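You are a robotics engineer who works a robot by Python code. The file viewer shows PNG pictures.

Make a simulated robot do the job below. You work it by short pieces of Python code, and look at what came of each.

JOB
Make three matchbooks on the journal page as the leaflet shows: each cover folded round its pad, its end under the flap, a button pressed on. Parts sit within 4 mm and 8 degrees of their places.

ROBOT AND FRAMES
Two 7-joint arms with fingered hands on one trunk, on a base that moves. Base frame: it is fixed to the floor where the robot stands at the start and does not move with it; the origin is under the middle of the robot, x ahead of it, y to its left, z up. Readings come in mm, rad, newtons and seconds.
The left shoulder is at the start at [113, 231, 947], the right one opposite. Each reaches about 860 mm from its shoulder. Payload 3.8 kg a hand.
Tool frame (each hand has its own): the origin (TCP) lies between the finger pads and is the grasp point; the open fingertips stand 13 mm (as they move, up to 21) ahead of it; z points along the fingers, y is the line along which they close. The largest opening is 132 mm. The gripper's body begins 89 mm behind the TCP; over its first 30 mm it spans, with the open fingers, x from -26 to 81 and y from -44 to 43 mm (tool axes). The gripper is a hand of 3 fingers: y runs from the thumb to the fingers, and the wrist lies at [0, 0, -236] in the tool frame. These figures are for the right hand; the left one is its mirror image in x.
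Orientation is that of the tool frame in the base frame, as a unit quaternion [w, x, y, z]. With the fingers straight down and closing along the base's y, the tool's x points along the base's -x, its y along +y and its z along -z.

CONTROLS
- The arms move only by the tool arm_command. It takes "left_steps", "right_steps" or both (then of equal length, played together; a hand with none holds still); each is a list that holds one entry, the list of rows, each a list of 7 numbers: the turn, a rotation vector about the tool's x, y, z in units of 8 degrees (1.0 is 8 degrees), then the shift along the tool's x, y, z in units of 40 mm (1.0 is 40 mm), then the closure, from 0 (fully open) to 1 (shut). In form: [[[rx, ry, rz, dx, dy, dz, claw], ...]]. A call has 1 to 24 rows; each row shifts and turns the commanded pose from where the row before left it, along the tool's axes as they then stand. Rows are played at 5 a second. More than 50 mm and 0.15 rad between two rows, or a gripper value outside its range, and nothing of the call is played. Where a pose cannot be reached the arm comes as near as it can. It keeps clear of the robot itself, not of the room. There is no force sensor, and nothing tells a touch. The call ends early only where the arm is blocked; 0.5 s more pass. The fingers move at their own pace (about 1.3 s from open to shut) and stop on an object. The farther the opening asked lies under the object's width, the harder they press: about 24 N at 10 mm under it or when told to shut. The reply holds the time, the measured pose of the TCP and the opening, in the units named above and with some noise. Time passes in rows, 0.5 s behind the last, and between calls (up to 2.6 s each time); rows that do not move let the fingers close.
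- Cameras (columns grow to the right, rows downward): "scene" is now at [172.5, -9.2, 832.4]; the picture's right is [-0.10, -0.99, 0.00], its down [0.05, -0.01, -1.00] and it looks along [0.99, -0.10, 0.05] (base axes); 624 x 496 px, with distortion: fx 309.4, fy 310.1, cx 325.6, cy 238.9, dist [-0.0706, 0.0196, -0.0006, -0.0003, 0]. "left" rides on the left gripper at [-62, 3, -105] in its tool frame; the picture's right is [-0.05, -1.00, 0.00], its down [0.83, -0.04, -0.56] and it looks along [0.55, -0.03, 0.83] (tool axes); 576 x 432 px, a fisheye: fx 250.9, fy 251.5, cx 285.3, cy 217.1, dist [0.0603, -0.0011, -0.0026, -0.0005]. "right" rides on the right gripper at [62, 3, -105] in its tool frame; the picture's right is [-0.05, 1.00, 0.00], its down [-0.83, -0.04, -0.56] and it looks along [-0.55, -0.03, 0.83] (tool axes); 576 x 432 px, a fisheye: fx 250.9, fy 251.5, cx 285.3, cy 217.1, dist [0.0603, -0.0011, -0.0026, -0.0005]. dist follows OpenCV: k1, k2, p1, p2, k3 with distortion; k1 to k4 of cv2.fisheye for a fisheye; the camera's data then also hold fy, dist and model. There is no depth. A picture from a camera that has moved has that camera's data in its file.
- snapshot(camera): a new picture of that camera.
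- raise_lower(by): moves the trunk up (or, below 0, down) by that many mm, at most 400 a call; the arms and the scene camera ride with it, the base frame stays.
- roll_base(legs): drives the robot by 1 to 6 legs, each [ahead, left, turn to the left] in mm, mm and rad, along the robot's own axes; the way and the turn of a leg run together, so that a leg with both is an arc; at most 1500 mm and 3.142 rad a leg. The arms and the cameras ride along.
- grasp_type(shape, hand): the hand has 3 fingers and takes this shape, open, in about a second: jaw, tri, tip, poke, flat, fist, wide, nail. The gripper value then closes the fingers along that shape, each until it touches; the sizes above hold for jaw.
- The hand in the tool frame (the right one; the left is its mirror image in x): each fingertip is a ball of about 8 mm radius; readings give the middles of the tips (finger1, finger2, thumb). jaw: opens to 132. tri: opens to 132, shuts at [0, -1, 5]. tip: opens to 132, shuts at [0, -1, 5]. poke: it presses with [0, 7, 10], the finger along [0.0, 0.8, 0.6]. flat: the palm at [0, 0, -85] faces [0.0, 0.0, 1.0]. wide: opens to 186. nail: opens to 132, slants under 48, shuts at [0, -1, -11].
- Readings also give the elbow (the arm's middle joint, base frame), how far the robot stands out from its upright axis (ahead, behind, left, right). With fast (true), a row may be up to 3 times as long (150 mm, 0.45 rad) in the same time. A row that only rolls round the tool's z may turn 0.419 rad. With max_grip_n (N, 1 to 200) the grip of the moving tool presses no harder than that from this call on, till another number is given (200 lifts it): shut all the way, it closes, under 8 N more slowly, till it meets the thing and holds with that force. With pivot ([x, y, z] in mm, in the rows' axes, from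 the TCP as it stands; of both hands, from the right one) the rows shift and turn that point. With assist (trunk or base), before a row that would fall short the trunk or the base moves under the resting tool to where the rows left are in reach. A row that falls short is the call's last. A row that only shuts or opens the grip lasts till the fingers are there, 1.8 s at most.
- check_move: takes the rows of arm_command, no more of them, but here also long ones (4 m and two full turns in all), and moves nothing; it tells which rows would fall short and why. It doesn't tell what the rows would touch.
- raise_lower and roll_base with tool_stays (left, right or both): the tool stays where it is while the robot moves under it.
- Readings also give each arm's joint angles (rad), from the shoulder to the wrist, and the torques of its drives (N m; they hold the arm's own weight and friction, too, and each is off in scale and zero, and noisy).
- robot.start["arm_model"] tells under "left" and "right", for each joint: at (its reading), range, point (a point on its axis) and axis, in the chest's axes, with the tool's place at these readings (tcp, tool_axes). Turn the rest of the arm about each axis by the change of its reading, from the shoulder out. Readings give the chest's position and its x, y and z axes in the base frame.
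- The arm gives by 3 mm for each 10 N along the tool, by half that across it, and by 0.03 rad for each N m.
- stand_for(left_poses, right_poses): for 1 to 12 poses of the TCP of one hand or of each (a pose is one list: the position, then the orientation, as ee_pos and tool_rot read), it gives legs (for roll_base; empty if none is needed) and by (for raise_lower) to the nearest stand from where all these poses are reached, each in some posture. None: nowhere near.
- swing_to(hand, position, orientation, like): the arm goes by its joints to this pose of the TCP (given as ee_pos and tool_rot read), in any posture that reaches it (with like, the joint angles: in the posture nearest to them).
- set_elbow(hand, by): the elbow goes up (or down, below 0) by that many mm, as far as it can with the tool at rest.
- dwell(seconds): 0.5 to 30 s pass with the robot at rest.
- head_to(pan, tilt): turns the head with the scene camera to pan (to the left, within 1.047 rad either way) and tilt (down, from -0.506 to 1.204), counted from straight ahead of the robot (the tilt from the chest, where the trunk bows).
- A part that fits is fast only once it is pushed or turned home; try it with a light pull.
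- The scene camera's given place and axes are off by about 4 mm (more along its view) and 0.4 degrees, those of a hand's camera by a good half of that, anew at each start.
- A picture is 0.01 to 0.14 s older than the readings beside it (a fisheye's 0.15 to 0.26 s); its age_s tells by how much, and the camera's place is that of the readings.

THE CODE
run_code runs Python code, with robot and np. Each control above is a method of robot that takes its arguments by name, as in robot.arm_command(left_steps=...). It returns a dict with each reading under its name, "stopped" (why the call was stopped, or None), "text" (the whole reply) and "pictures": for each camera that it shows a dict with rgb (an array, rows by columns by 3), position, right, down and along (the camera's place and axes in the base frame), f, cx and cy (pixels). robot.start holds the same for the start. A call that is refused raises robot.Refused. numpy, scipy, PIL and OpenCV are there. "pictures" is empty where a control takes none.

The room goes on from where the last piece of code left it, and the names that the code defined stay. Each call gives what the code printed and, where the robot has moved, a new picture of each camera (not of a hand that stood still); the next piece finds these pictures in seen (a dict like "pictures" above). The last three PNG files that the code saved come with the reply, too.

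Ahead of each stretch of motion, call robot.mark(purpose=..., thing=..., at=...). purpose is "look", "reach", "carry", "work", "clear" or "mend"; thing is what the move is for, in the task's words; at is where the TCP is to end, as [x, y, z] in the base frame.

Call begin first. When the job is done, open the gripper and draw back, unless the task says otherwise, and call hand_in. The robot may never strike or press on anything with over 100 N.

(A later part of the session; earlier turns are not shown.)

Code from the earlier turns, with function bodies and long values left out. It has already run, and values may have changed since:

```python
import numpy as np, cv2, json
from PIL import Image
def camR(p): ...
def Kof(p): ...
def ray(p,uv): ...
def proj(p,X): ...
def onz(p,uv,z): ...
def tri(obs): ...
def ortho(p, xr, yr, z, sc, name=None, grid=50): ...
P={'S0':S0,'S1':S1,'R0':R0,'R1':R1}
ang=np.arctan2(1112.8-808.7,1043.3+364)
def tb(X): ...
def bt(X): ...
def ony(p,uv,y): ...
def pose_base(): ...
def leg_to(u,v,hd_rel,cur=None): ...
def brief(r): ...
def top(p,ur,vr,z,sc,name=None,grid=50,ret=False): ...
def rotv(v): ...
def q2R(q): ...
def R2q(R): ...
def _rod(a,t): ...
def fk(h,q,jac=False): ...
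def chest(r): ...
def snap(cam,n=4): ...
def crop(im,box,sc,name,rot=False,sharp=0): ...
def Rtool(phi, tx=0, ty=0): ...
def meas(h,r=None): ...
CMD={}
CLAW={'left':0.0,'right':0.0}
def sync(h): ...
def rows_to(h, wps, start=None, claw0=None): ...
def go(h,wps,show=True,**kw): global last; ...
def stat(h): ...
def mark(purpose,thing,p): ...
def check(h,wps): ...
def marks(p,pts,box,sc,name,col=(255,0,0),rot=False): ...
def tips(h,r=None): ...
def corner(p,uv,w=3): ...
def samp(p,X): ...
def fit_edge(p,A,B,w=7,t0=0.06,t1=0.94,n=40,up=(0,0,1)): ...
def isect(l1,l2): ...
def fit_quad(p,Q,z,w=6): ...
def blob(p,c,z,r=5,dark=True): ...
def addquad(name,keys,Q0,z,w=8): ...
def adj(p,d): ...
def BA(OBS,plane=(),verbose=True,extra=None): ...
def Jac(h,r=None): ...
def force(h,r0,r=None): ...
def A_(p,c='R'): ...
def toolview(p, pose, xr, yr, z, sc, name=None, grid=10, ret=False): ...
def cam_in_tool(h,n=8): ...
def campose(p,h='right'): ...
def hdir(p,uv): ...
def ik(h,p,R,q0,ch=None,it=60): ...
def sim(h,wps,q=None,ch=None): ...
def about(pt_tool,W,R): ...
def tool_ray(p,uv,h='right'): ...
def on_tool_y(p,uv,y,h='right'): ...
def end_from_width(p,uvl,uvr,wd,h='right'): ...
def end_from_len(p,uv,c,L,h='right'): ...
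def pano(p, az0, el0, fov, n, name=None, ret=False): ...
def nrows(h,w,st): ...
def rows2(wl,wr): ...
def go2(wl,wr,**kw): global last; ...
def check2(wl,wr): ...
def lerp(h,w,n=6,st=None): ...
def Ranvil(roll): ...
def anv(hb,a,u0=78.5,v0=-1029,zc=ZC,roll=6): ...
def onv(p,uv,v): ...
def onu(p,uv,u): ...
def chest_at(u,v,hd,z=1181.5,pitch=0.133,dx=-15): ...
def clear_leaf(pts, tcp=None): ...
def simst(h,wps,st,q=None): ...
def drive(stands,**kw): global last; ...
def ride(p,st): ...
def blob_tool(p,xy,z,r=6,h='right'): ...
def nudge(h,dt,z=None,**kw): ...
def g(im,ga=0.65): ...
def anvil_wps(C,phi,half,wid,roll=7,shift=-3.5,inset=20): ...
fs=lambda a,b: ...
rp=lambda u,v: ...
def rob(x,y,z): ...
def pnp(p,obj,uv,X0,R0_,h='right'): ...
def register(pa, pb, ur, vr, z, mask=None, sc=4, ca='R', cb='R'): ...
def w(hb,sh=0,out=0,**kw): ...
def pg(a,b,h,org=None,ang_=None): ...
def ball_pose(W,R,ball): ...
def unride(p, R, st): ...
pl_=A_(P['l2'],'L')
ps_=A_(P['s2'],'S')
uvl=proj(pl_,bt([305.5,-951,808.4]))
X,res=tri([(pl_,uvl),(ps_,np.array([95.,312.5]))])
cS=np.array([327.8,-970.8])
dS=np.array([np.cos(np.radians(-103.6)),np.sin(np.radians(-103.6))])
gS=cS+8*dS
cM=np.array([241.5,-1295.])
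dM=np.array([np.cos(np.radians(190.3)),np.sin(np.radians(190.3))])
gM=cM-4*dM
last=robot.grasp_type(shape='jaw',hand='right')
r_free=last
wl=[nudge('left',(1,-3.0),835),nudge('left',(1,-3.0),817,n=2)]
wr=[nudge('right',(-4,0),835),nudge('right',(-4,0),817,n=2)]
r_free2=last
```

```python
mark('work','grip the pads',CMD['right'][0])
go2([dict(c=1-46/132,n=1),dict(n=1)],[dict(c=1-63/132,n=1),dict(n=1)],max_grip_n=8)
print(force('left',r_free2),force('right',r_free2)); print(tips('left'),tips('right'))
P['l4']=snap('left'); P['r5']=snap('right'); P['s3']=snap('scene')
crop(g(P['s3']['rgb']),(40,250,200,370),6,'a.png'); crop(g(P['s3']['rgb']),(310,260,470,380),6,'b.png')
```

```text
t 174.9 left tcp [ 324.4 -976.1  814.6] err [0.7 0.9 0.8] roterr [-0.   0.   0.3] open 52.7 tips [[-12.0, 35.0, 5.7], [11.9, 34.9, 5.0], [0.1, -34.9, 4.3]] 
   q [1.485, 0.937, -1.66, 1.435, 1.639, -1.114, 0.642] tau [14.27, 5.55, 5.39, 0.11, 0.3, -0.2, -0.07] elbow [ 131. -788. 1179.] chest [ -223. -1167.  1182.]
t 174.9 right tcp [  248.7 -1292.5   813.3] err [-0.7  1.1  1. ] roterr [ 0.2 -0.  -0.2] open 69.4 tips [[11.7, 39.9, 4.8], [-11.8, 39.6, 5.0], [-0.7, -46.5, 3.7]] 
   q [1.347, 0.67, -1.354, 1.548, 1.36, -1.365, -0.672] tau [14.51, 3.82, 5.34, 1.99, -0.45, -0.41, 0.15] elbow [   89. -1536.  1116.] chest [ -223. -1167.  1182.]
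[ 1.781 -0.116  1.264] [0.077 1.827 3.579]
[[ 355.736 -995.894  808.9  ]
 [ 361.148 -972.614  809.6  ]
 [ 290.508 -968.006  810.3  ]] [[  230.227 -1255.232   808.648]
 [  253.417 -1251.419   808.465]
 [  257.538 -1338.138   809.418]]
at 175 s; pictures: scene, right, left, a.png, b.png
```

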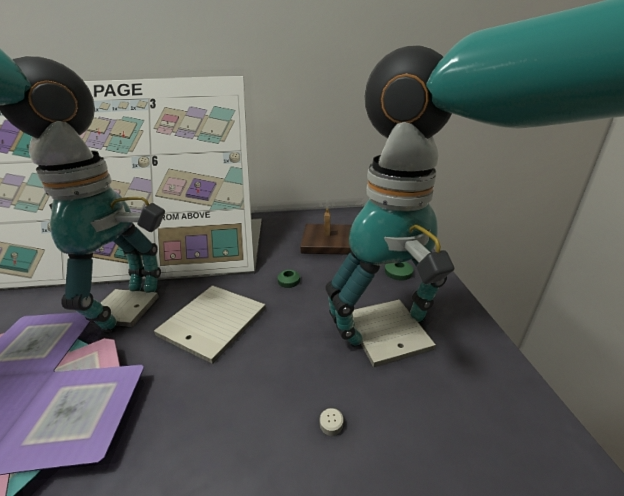

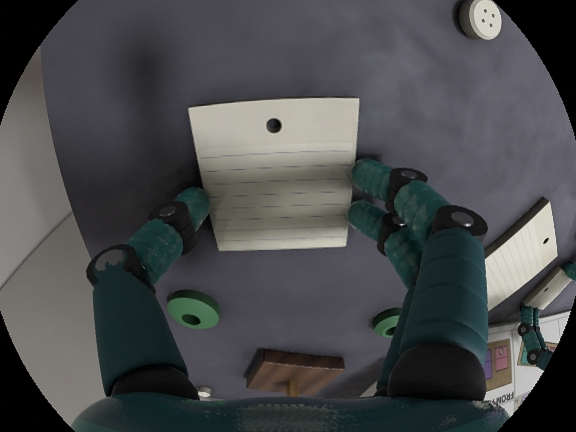

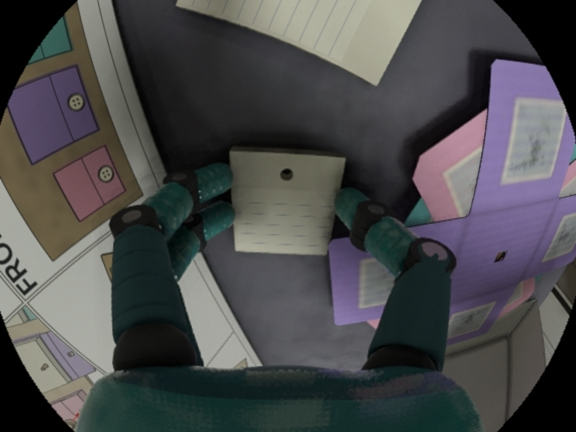

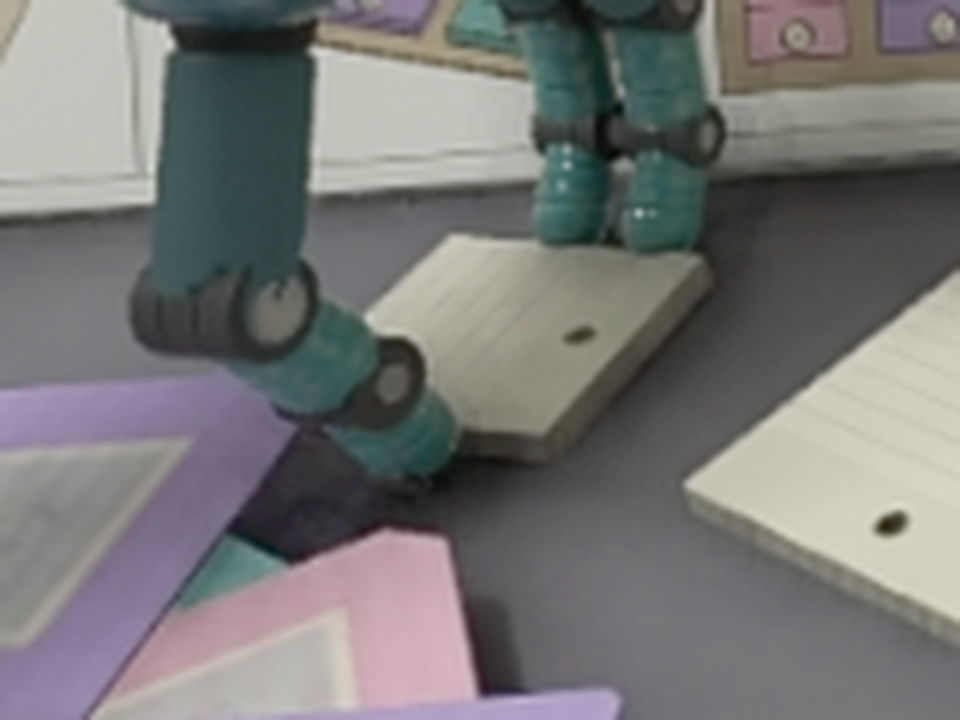

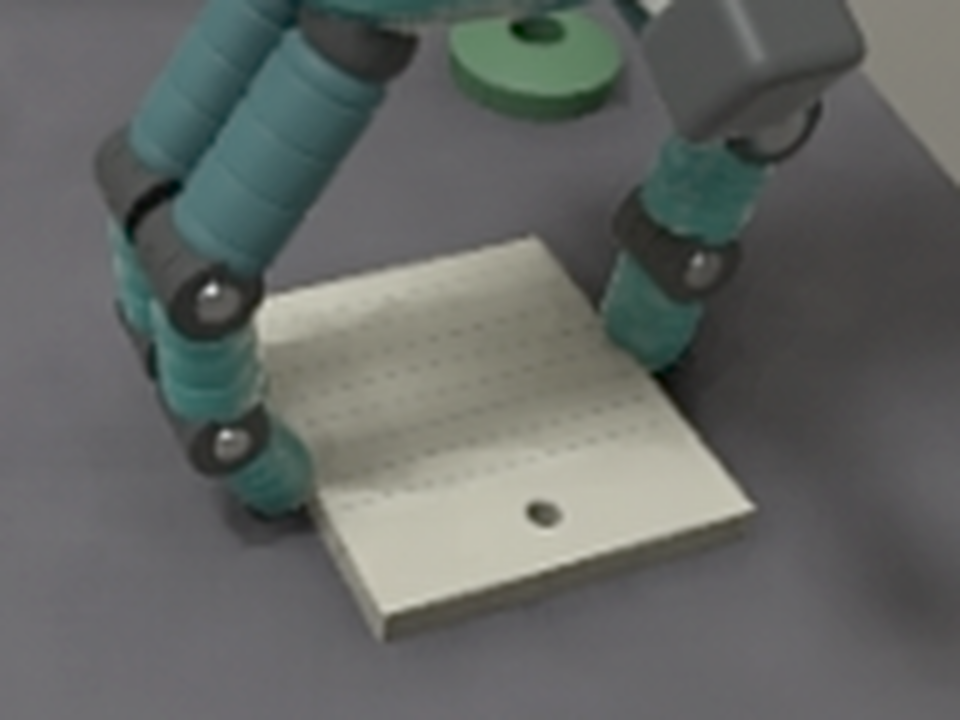

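```python
mark('carry','small and medium pads',CMD['right'][0]+[0,0,45])
wl=[nudge('left',(0,1),817,n=1),nudge('left',(-4,5),820,n=1),nudge('left',(-4,5),830,n=1),nudge('left',(-4,3),860,n=2)]
wr=[nudge('right',(0,0),817,n=1),nudge('right',(0,0),822,n=1),nudge('right',(0,0),832,n=1),nudge('right',(0,0),860,n=2)]
go2(wl,wr)
P['l5']=snap('left'); P['r6']=snap('right'); P['s4']=snap('scene')
crop(g(P['s4']['rgb']),(40,210,200,330),6,'a.png'); crop(g(P['s4']['rgb']),(310,220,470,340),6,'b.png')
```

```text
t 176.4 left tcp [ 326.6 -980.3  861.4] err [0.9 1.3 1.4] roterr [-0.   0.   0.3] open 45.0 tips [[-11.8, 29.6, 4.6], [12.2, 30.3, 5.0], [0.2, -31.3, 4.0]] 
   q [1.546, 0.977, -1.623, 1.478, 1.676, -1.194, 0.649] tau [15.25, 4.94, 6.99, -1.2, 0.05, -0.04, -0.09] elbow [ 131. -785. 1202.] chest [ -223. -1167.  1182.]
t 176.4 right tcp [  248.9 -1294.8   861.5] err [-0.4 -1.2  1.5] roterr [ 0.1 -0.1 -0.2] open 68.4 tips [[11.7, 39.9, 4.8], [-12.2, 38.8, 5.1], [-0.7, -46.5, 3.7]] 
   q [1.417, 0.716, -1.326, 1.606, 1.428, -1.426, -0.653] tau [16.46, 3.66, 7.05, 2.12, -0.21, -0.08, 0.09] elbow [   90. -1543.  1144.] chest [ -223. -1167.  1182.]
at 176 s; pictures: scene, right, left, a.png, b.png
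```

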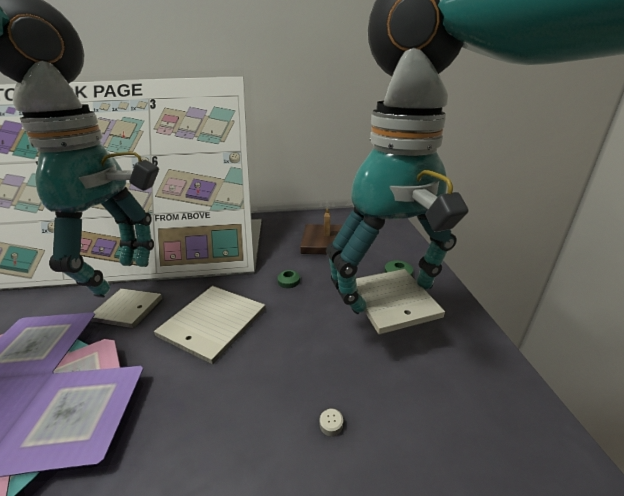

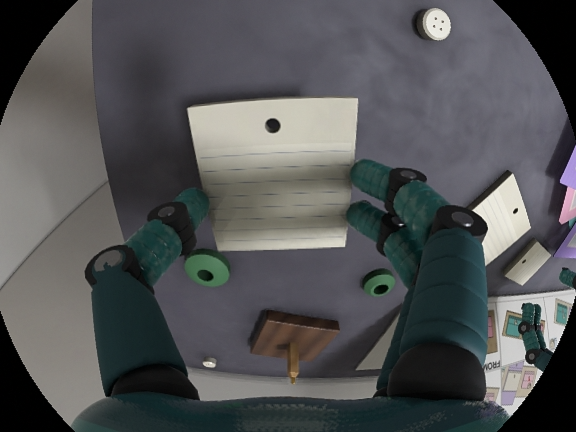

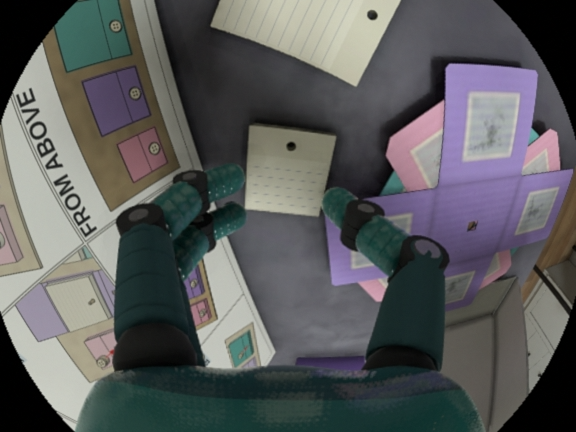

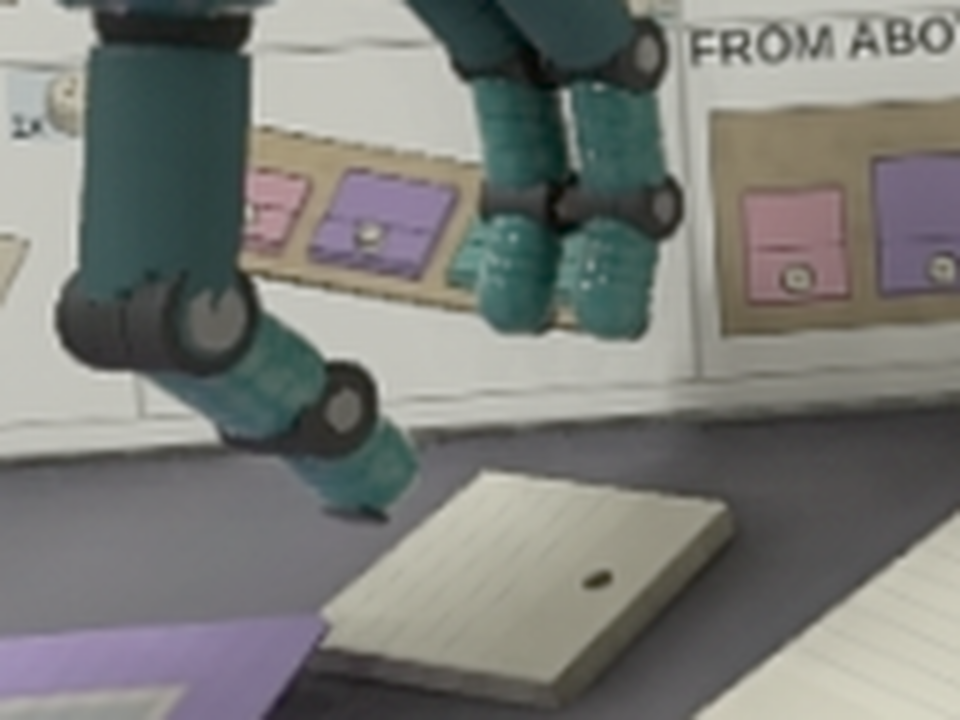

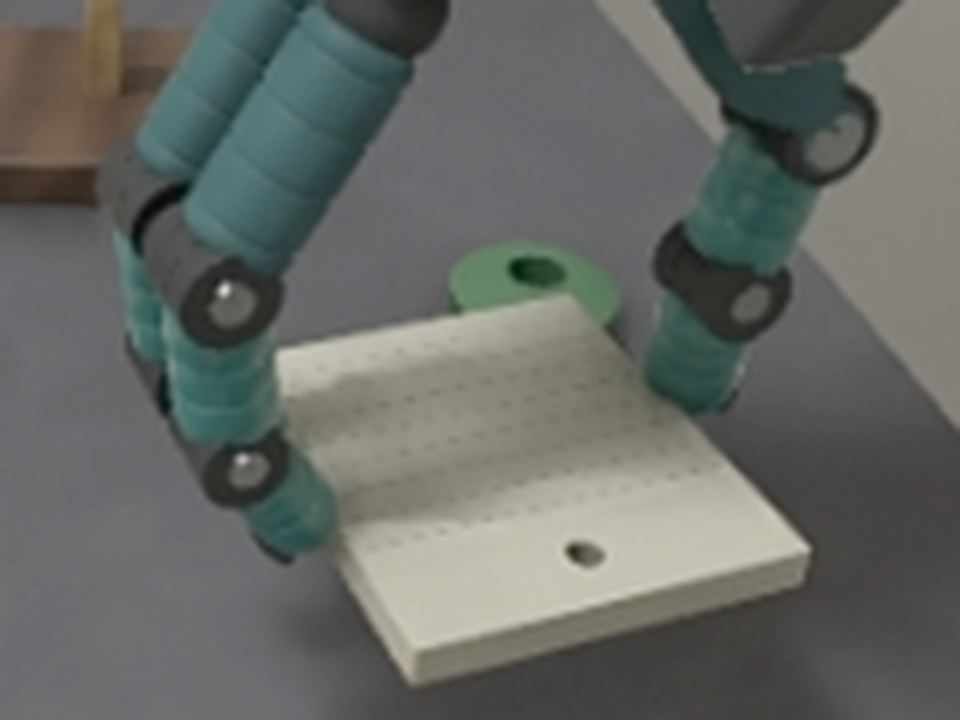

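```python
cp=campose(P['l5'],'left')
toolview(A_(P['l5'],'L'),cp,(-70,70),(-80,80),cp[0][2]-808.4,6,'a.png',grid=10)
cp=campose(P['r6'],'right')
toolview(A_(P['r6'],'R'),cp,(-70,70),(-80,80),4.0,6,'b.png',grid=10)
im=[top(A_(P[k],'L'),(260,400),(-1030,-900),808.4,4,grid=20,ret=True) for k in('l3','l5')]
Image.fromarray(g(np.hstack(im))).save('c.png')
```

```text
at 176 s; pictures: a.png, b.png, c.png
```

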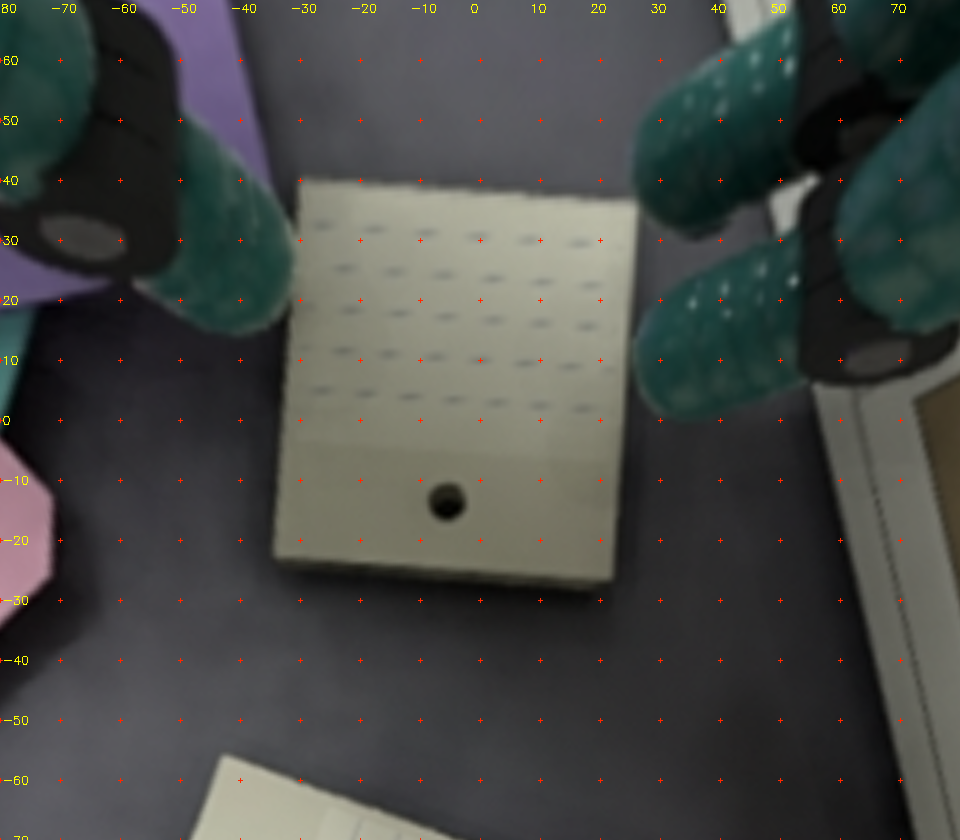

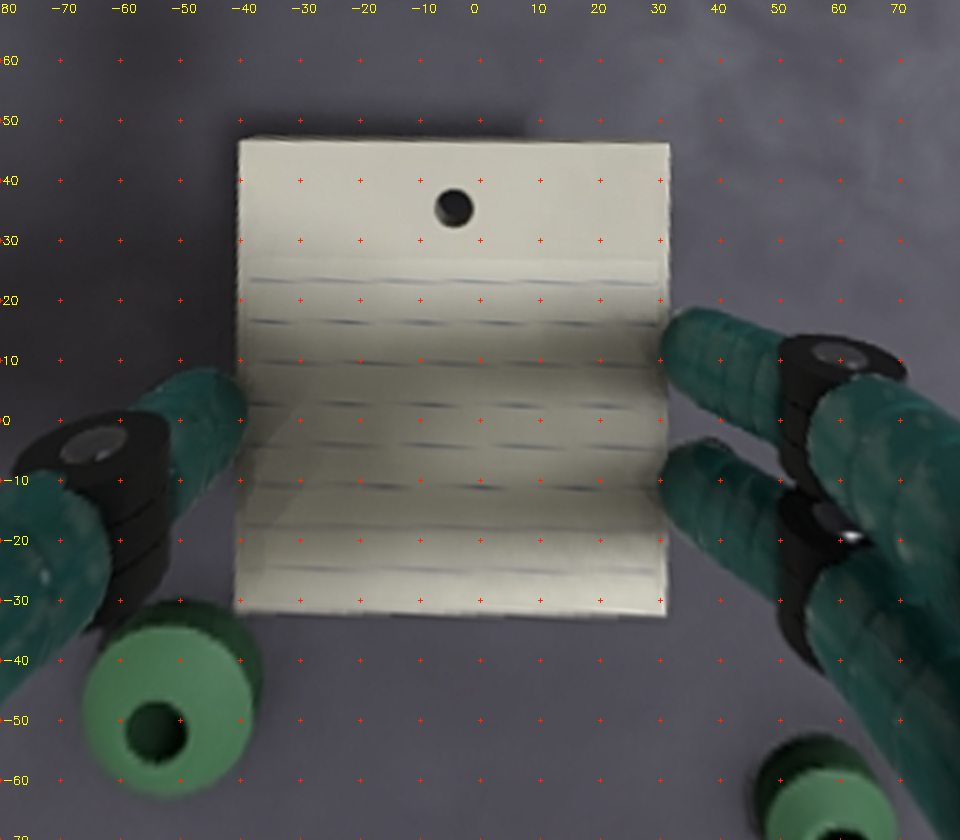

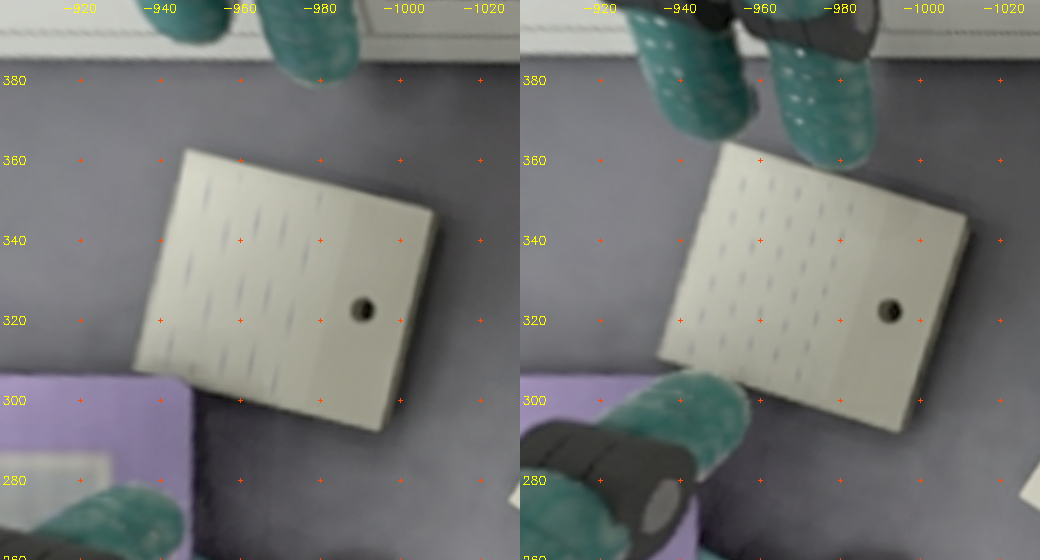

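```python
w=nudge('left',(3,-2.3),845); R_=Rtool(-17.2)
mark('mend','small pad',np.r_[w['p'][:2],812])
go('left',[dict(w,R=R_,c=1-70/132,n=2),dict(p=np.r_[w['p'][:2],822],n=2)],show=False)
r_free=last
go('left',[dict(p=np.r_[w['p'][:2],812],n=2)])
print(force('left',r_free)); print(tips('left'))
P['l6']=snap('left'); P['s5']=snap('scene')
crop(g(P['s5']['rgb']),(40,250,200,370),6,'a.png')
cp=campose(P['l6'],'left'); toolview(A_(P['l6'],'L'),cp,(-50,60),(-70,70),5,6,'b.png',grid=10)
```

```text
t 178.4 left tcp [ 324.  -978.4  813.7] err [-0.2 -0.2  1.7] roterr [ 0.  -0.3  0.2] open 68.8 tips [[-12.9, 41.3, 4.8], [12.4, 40.8, 4.3], [0.2, -43.9, 3.9]] 
   q [1.482, 0.93, -1.658, 1.428, 1.635, -1.112, 0.579] tau [13.73, 5.2, 5.36, 0.04, 0.26, 0.12, -0.04] elbow [ 128. -791. 1180.] chest [ -223. -1166.  1182.]
[1.    0.925 3.266]
[[  359.714 -1002.791   809.052]
 [  366.62   -978.448   809.59 ]
 [  282.048  -965.387   809.617]]
at 178 s; pictures: scene, left, a.png, b.png
```

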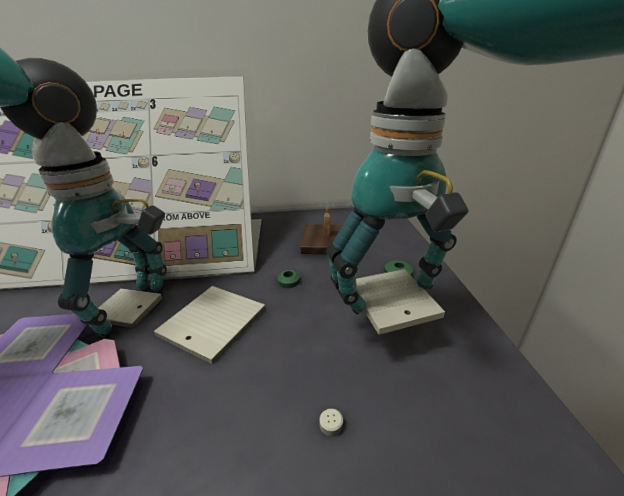

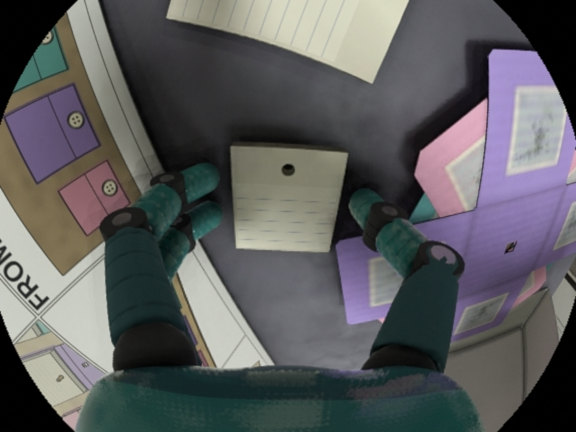

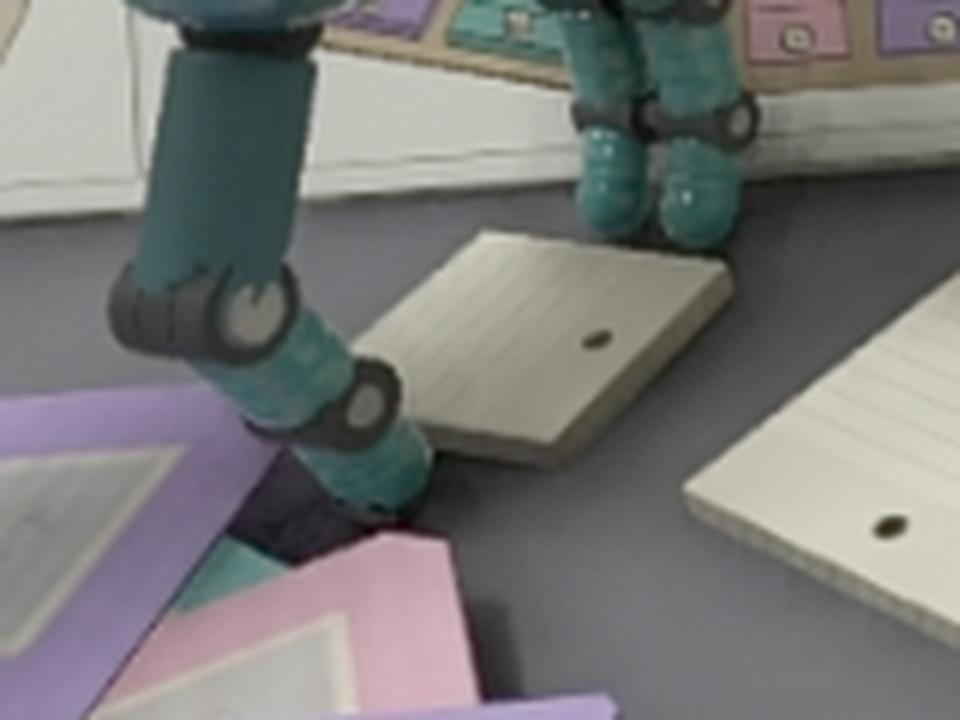

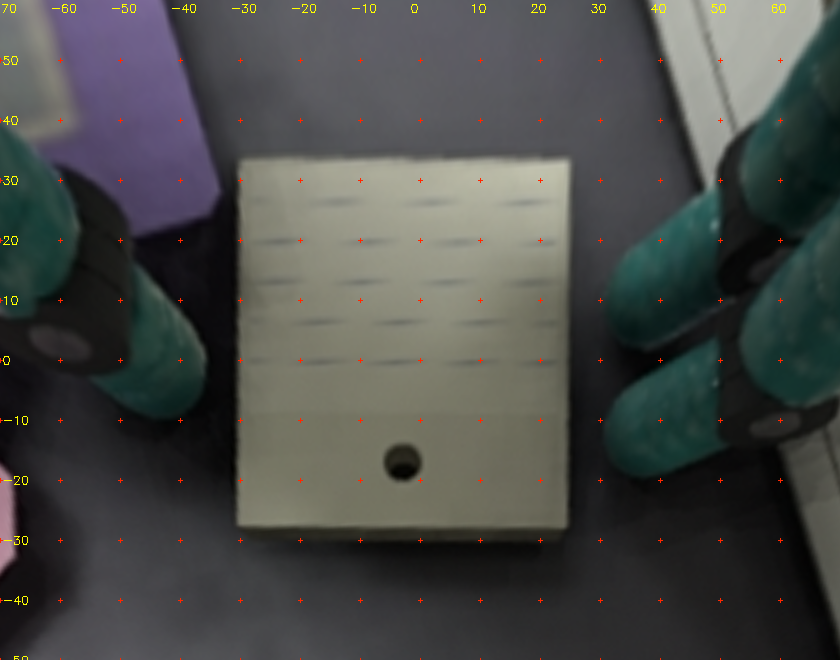

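```python
p=CMD['left'][0]
go('left',[dict(p=p+[0,0,-0.7],c=1-46/132,n=1),dict(n=1),dict(n=1)],max_grip_n=10)
print(force('left',r_free)); print(tips('left'))
P['l7']=snap('left',2)
go('left',[nudge('left',(0,1),818,n=1),nudge('left',(0,1.5),826,n=1),nudge('left',(0,1.5),836,n=1)])
P['l8']=snap('left'); P['s6']=snap('scene')
crop(g(P['s6']['rgb']),(40,230,200,350),6,'a.png')
im=[toolview(A_(P[k],'L'),campose(P[k],'left'),(-50,60),(-50,50),5,6,grid=10,ret=True) for k in('l7','l8')]
Image.fromarray(g(np.hstack(im))).save('b.png')
```

```text
t 179.7 left tcp [ 326.5 -977.9  814.5] err [2.3 0.2 3.2] roterr [-0.2 -0.4  0.4] open 52.8 tips [[-11.4, 36.9, 5.1], [11.8, 34.8, 4.9], [0.6, -33.5, 4.0]] 
   q [1.482, 0.929, -1.656, 1.426, 1.634, -1.11, 0.579] tau [11.77, 5.77, 4.24, -0.11, 0.33, -0.48, -0.12] elbow [ 128. -791. 1180.] chest [ -223. -1166.  1182.]
[ 2.691 -0.912  4.457]
[[ 358.573 -999.528  809.676]
 [ 363.272 -976.712  809.835]
 [ 294.648 -967.675  810.261]]
t 180.8 left tcp [ 326.9 -978.7  836.2] err [ 1.3 -0.1  0.2] roterr [-0.  -0.   0.2] open 52.7 tips [[-11.0, 34.6, 5.5], [12.6, 34.9, 5.1], [-0.3, -34.3, 4.1]] 
   q [1.51, 0.955, -1.637, 1.454, 1.653, -1.154, 0.581] tau [14.74, 5.56, 6.29, -0.74, 0.06, -0.05, -0.07] elbow [ 127. -790. 1190.] chest [ -223. -1167.  1182.]
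at 181 s; pictures: scene, left, a.png, b.png
```

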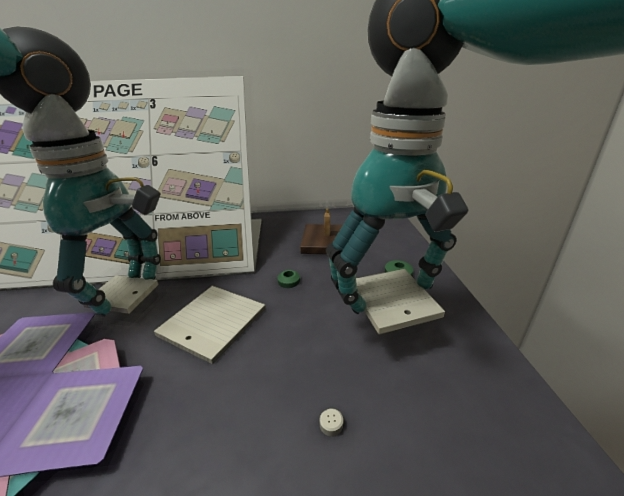

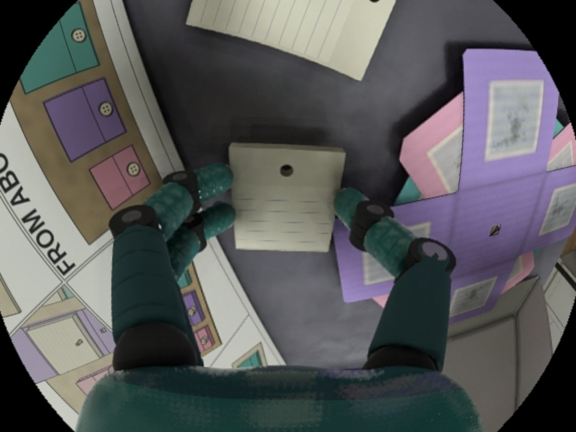

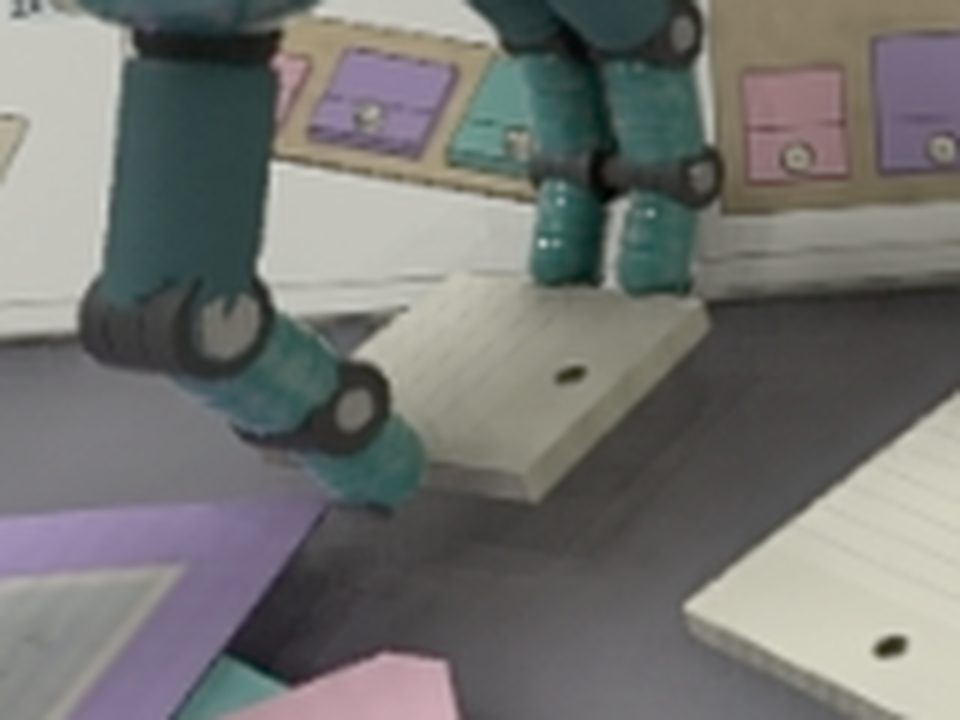

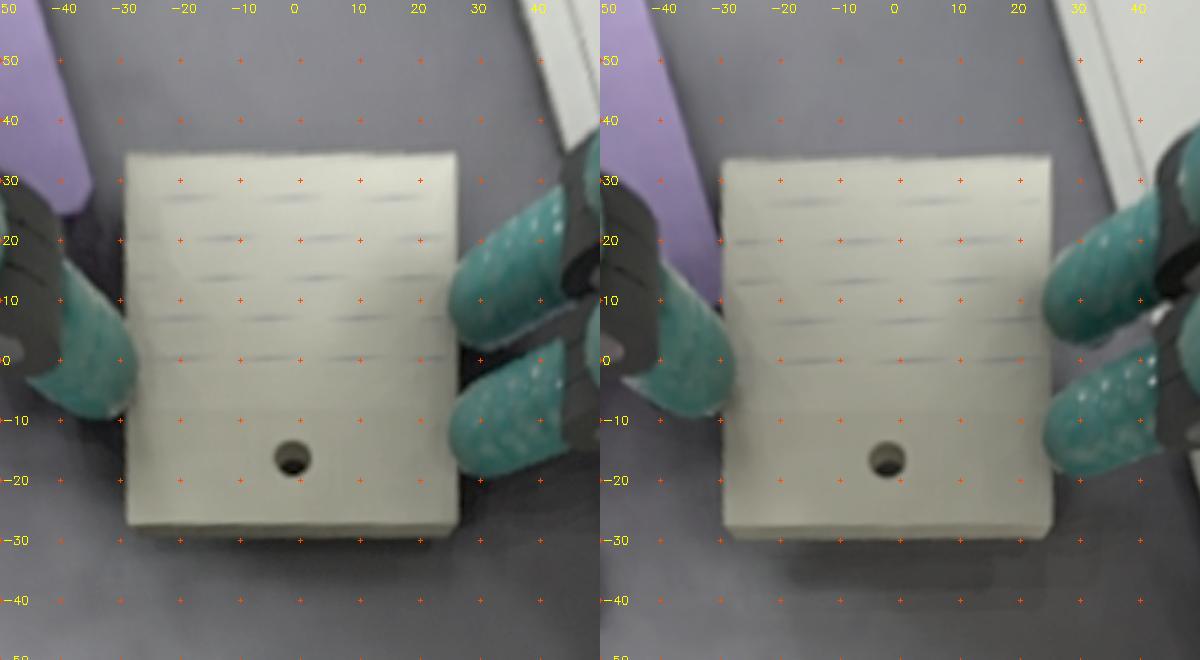

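```python
STL=(-155,-455,-22); STR=(-165,-385,28)
cl=unride([450,-355,1115],Rtool(-90),STL); cr=unride([470,-447,1115],Rtool(90),STR)
print(cl['p'].round(),cr['p'].round())
b=pose_base(); st0=(*tb(b[:2]),np.degrees(b[2]-ang))
wl=lerp('left',cl,3); wr=lerp('right',cr,3)
ql=simst('left',wl,st0); qr=simst('right',wr,st0)
print('at stands')
simst('left',[dict(p=[457,-355,z],R=Rtool(-90)) for z in(1115,950,816)],STL,ql)
simst('right',[dict(p=[476,-447,z],R=Rtool(90)) for z in(1115,950,816)],STR,qr)
print(check2(wl,wr))
```

```text
[ 342. -893. 1115.] [  289. -1563.  1115.]
[ 331. -950.  929.] q [ 1.63  1.09 -1.58  1.51  1.75 -1.31  0.19] e 0.0 elbow [ 112. -760. 1238.] wrist [ 331. -950. 1165.] sh [-159. -931. 1197.] leaf 153
[ 336. -922. 1022.] q [ 1.74  1.18 -1.51  1.47  1.83 -1.49 -0.23] e 0.0 elbow [  95. -746. 1275.] wrist [ 336. -922. 1258.] sh [-159. -931. 1199.] leaf 204
[ 342. -893. 1115.] q [ 1.86  1.21 -1.45  1.33  1.88 -1.69 -0.67] e 0.0 elbow [  85. -748. 1306.] wrist [ 342. -893. 1351.] sh [-160. -932. 1201.] leaf 232
[  263. -1384.   945.] q [ 1.47  0.96 -1.23  1.64  1.57 -1.53 -0.6 ] e 0.0 elbow [   55. -1599.  1193.] wrist [  262. -1383.  1181.] sh [ -203. -1403.  1194.] leaf 605
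[  276. -1473.  1030.] q [ 1.55  1.13 -1.17  1.53  1.68 -1.67 -0.59] e 0.0 elbow [   23. -1631.  1235.] wrist [  276. -1473.  1266.] sh [ -203. -1402.  1195.] leaf 698
[  289. -1563.  1115.] q [ 1.68  1.19 -1.15  1.24  1.71 -1.83 -0.64] e 0.0 elbow [   10. -1635.  1271.] wrist [  289. -1563.  1351.] sh [ -202. -1402.  1198.] leaf 742
at stands
[ 457 -355 1115] q [ 1.86  1.19 -1.45  1.29  1.87 -1.7  -0.69] e 0.1 elbow [ 248. -146. 1305.] wrist [ 457. -355. 1351.] sh [ -41. -247. 1201.] leaf 263
[ 457 -355  950] q [ 1.6   1.17 -1.53  1.42  1.77 -1.37 -0.63] e 0.0 elbow [ 261. -136. 1240.] wrist [ 457. -355. 1186.] sh [ -41. -246. 1196.] leaf 242
[ 457 -355  816] q [ 1.4   1.04 -1.59  1.3   1.68 -1.14 -0.65] e 0.0 elbow [ 270. -156. 1174.] wrist [ 457. -355. 1052.] sh [ -41. -245. 1192.] leaf 200
[ 476 -447 1115] q [ 1.68  1.18 -1.16  1.2   1.7  -1.83 -0.66] e 0.1 elbow [ 277. -655. 1271.] wrist [ 476. -447. 1351.] sh [ -30. -581. 1198.] leaf 181
[ 476 -447  950] q [ 1.4   1.17 -1.21  1.34  1.62 -1.52 -0.61] e 0.0 elbow [ 281. -673. 1201.] wrist [ 476. -447. 1186.] sh [ -30. -582. 1192.] leaf 133
[ 476 -447  816] q [ 1.22  1.04 -1.27  1.22  1.53 -1.29 -0.64] e 0.0 elbow [ 281. -657. 1137.] wrist [ 476. -447. 1052.] sh [ -30. -584. 1189.] leaf 84
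9 rows
every row is in reach
left fingertips at the last pose, as now bent (base frame): [[1338.0, -473.0, 1110.0], [1359.0, -461.0, 1110.0], [1314.0, -406.0, 1111.0]]
right fingertips at the last pose, as now bent (base frame): [[1424.0, -1061.0, 1111.0], [1447.0, -1071.0, 1111.0], [1405.0, -1147.0, 1112.0]]
at 181 s; pictures: scene
```

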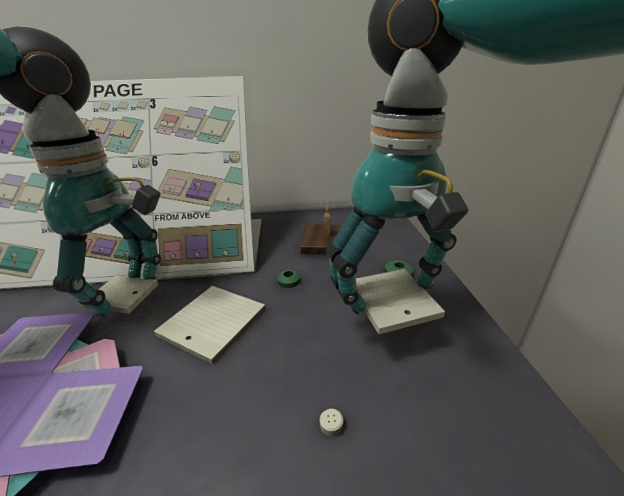

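```python
cr=dict(p=np.array([275,-1330,1115.]),R=cr['R'])
mark('carry','small and medium pads',cl['p'])
wl=[dict(w,step=30) for w in lerp('left',cl,3)]; wr=lerp('right',cr,3)
go2(wl,wr)
P['l9']=snap('left'); P['r7']=snap('right')
im=[toolview(A_(P[k],'L'),campose(P[k],'left'),(-50,60),(-50,50),5,6,grid=10,ret=True) for k in('l8','l9')]
Image.fromarray(g(np.hstack(im))).save('a.png')
im=[toolview(A_(P[k],'R'),campose(P[k],'right'),(-50,60),(-50,50),5,6,grid=10,ret=True) for k in('r6','r7')]
Image.fromarray(g(np.hstack(im))).save('b.png')
```

```text
t 183.7 left tcp [ 341.  -893.9 1115. ] err [-0.8 -0.6 -0. ] roterr [ 0.1 -0.1 -0.1] open 45.1 tips [[-11.7, 30.2, 5.2], [12.2, 30.2, 4.5], [-0.1, -31.6, 4.6]] 
   q [1.866, 1.215, -1.443, 1.33, 1.873, -1.7, -0.674] tau [14.29, 3.33, 6.42, -1.92, -0.03, -0.1, -0.07] elbow [  86. -747. 1304.] chest [ -223. -1165.  1181.]
t 183.7 right tcp [  274.  -1331.9  1115.9] err [-1.  -1.9  0.9] roterr [ 0.2 -0.1  0. ] open 68.4 tips [[11.7, 39.9, 4.8], [-12.2, 38.8, 5.1], [-0.7, -46.5, 3.7]] 
   q [1.787, 0.85, -1.121, 1.45, 1.763, -1.819, -0.052] tau [17.04, 3.59, 6.74, 0.85, -0.26, -0.04, 0.15] elbow [   79. -1543.  1273.] chest [ -223. -1165.  1181.]
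at 184 s; pictures: scene, right, left, a.png, b.png
```

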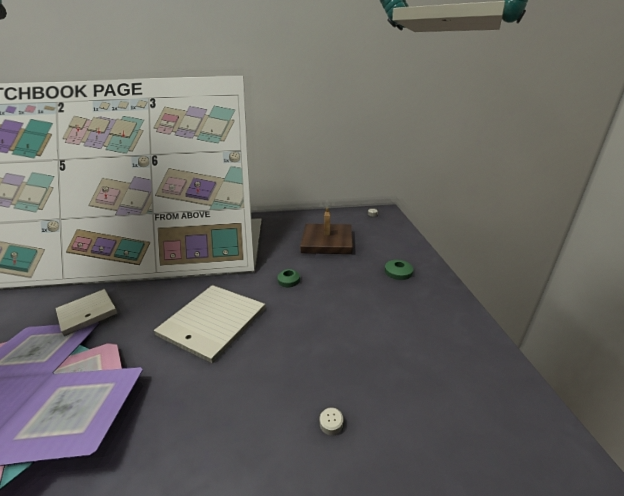

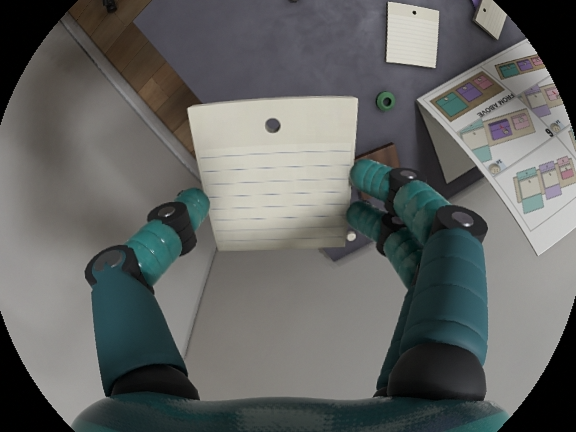

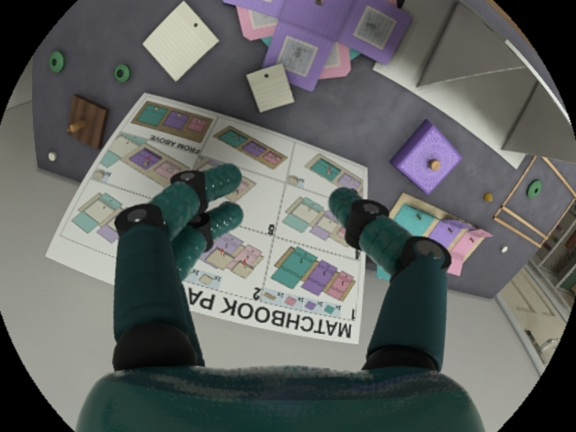

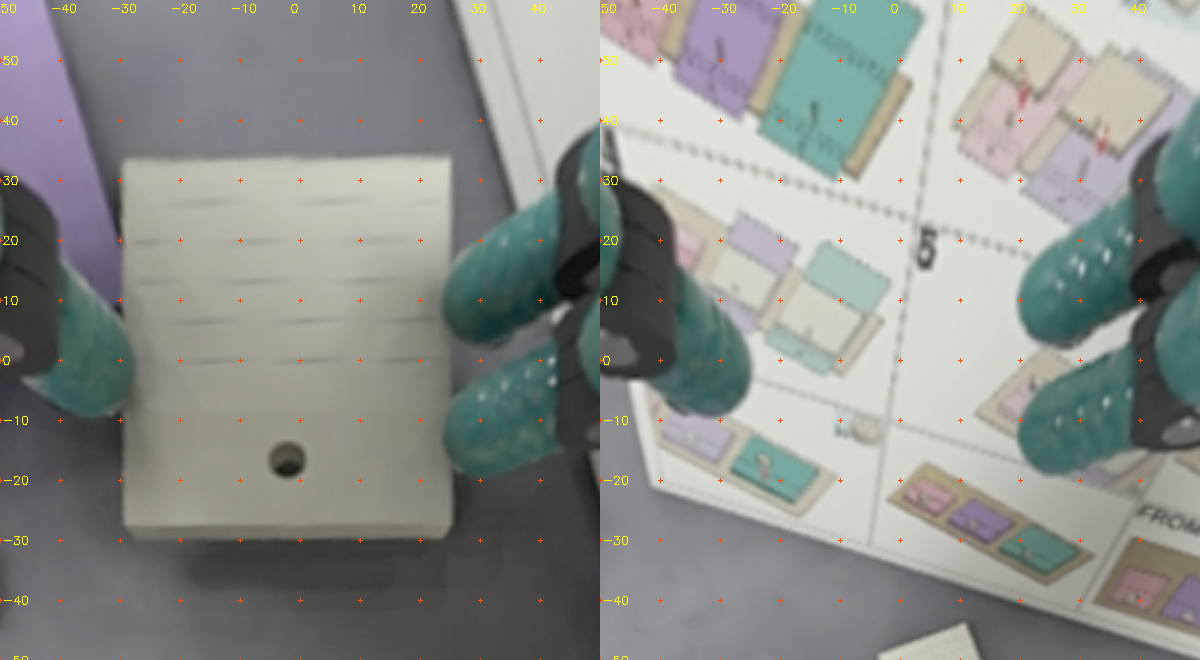

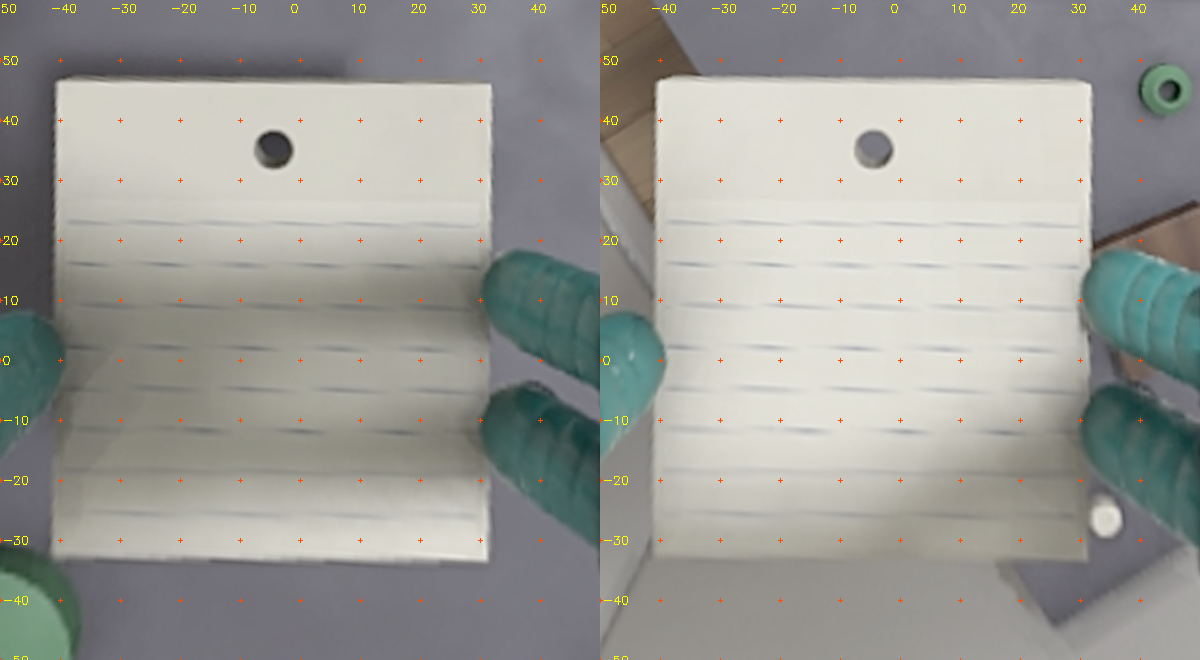

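```python
P['s7']=snap('scene',6); P['l9']=snap('left',6); P['r7']=snap('right',6)
crop(g(P['s7']['rgb']),(20,270,160,375),8,'a.png')
crop(g(P['l9']['rgb']),(220,30,340,130),9,'b.png')
crop(g(P['r7']['rgb']),(450,0,530,60),10,'c.png')
```

```text
at 184 s; pictures: a.png, b.png, c.png
```

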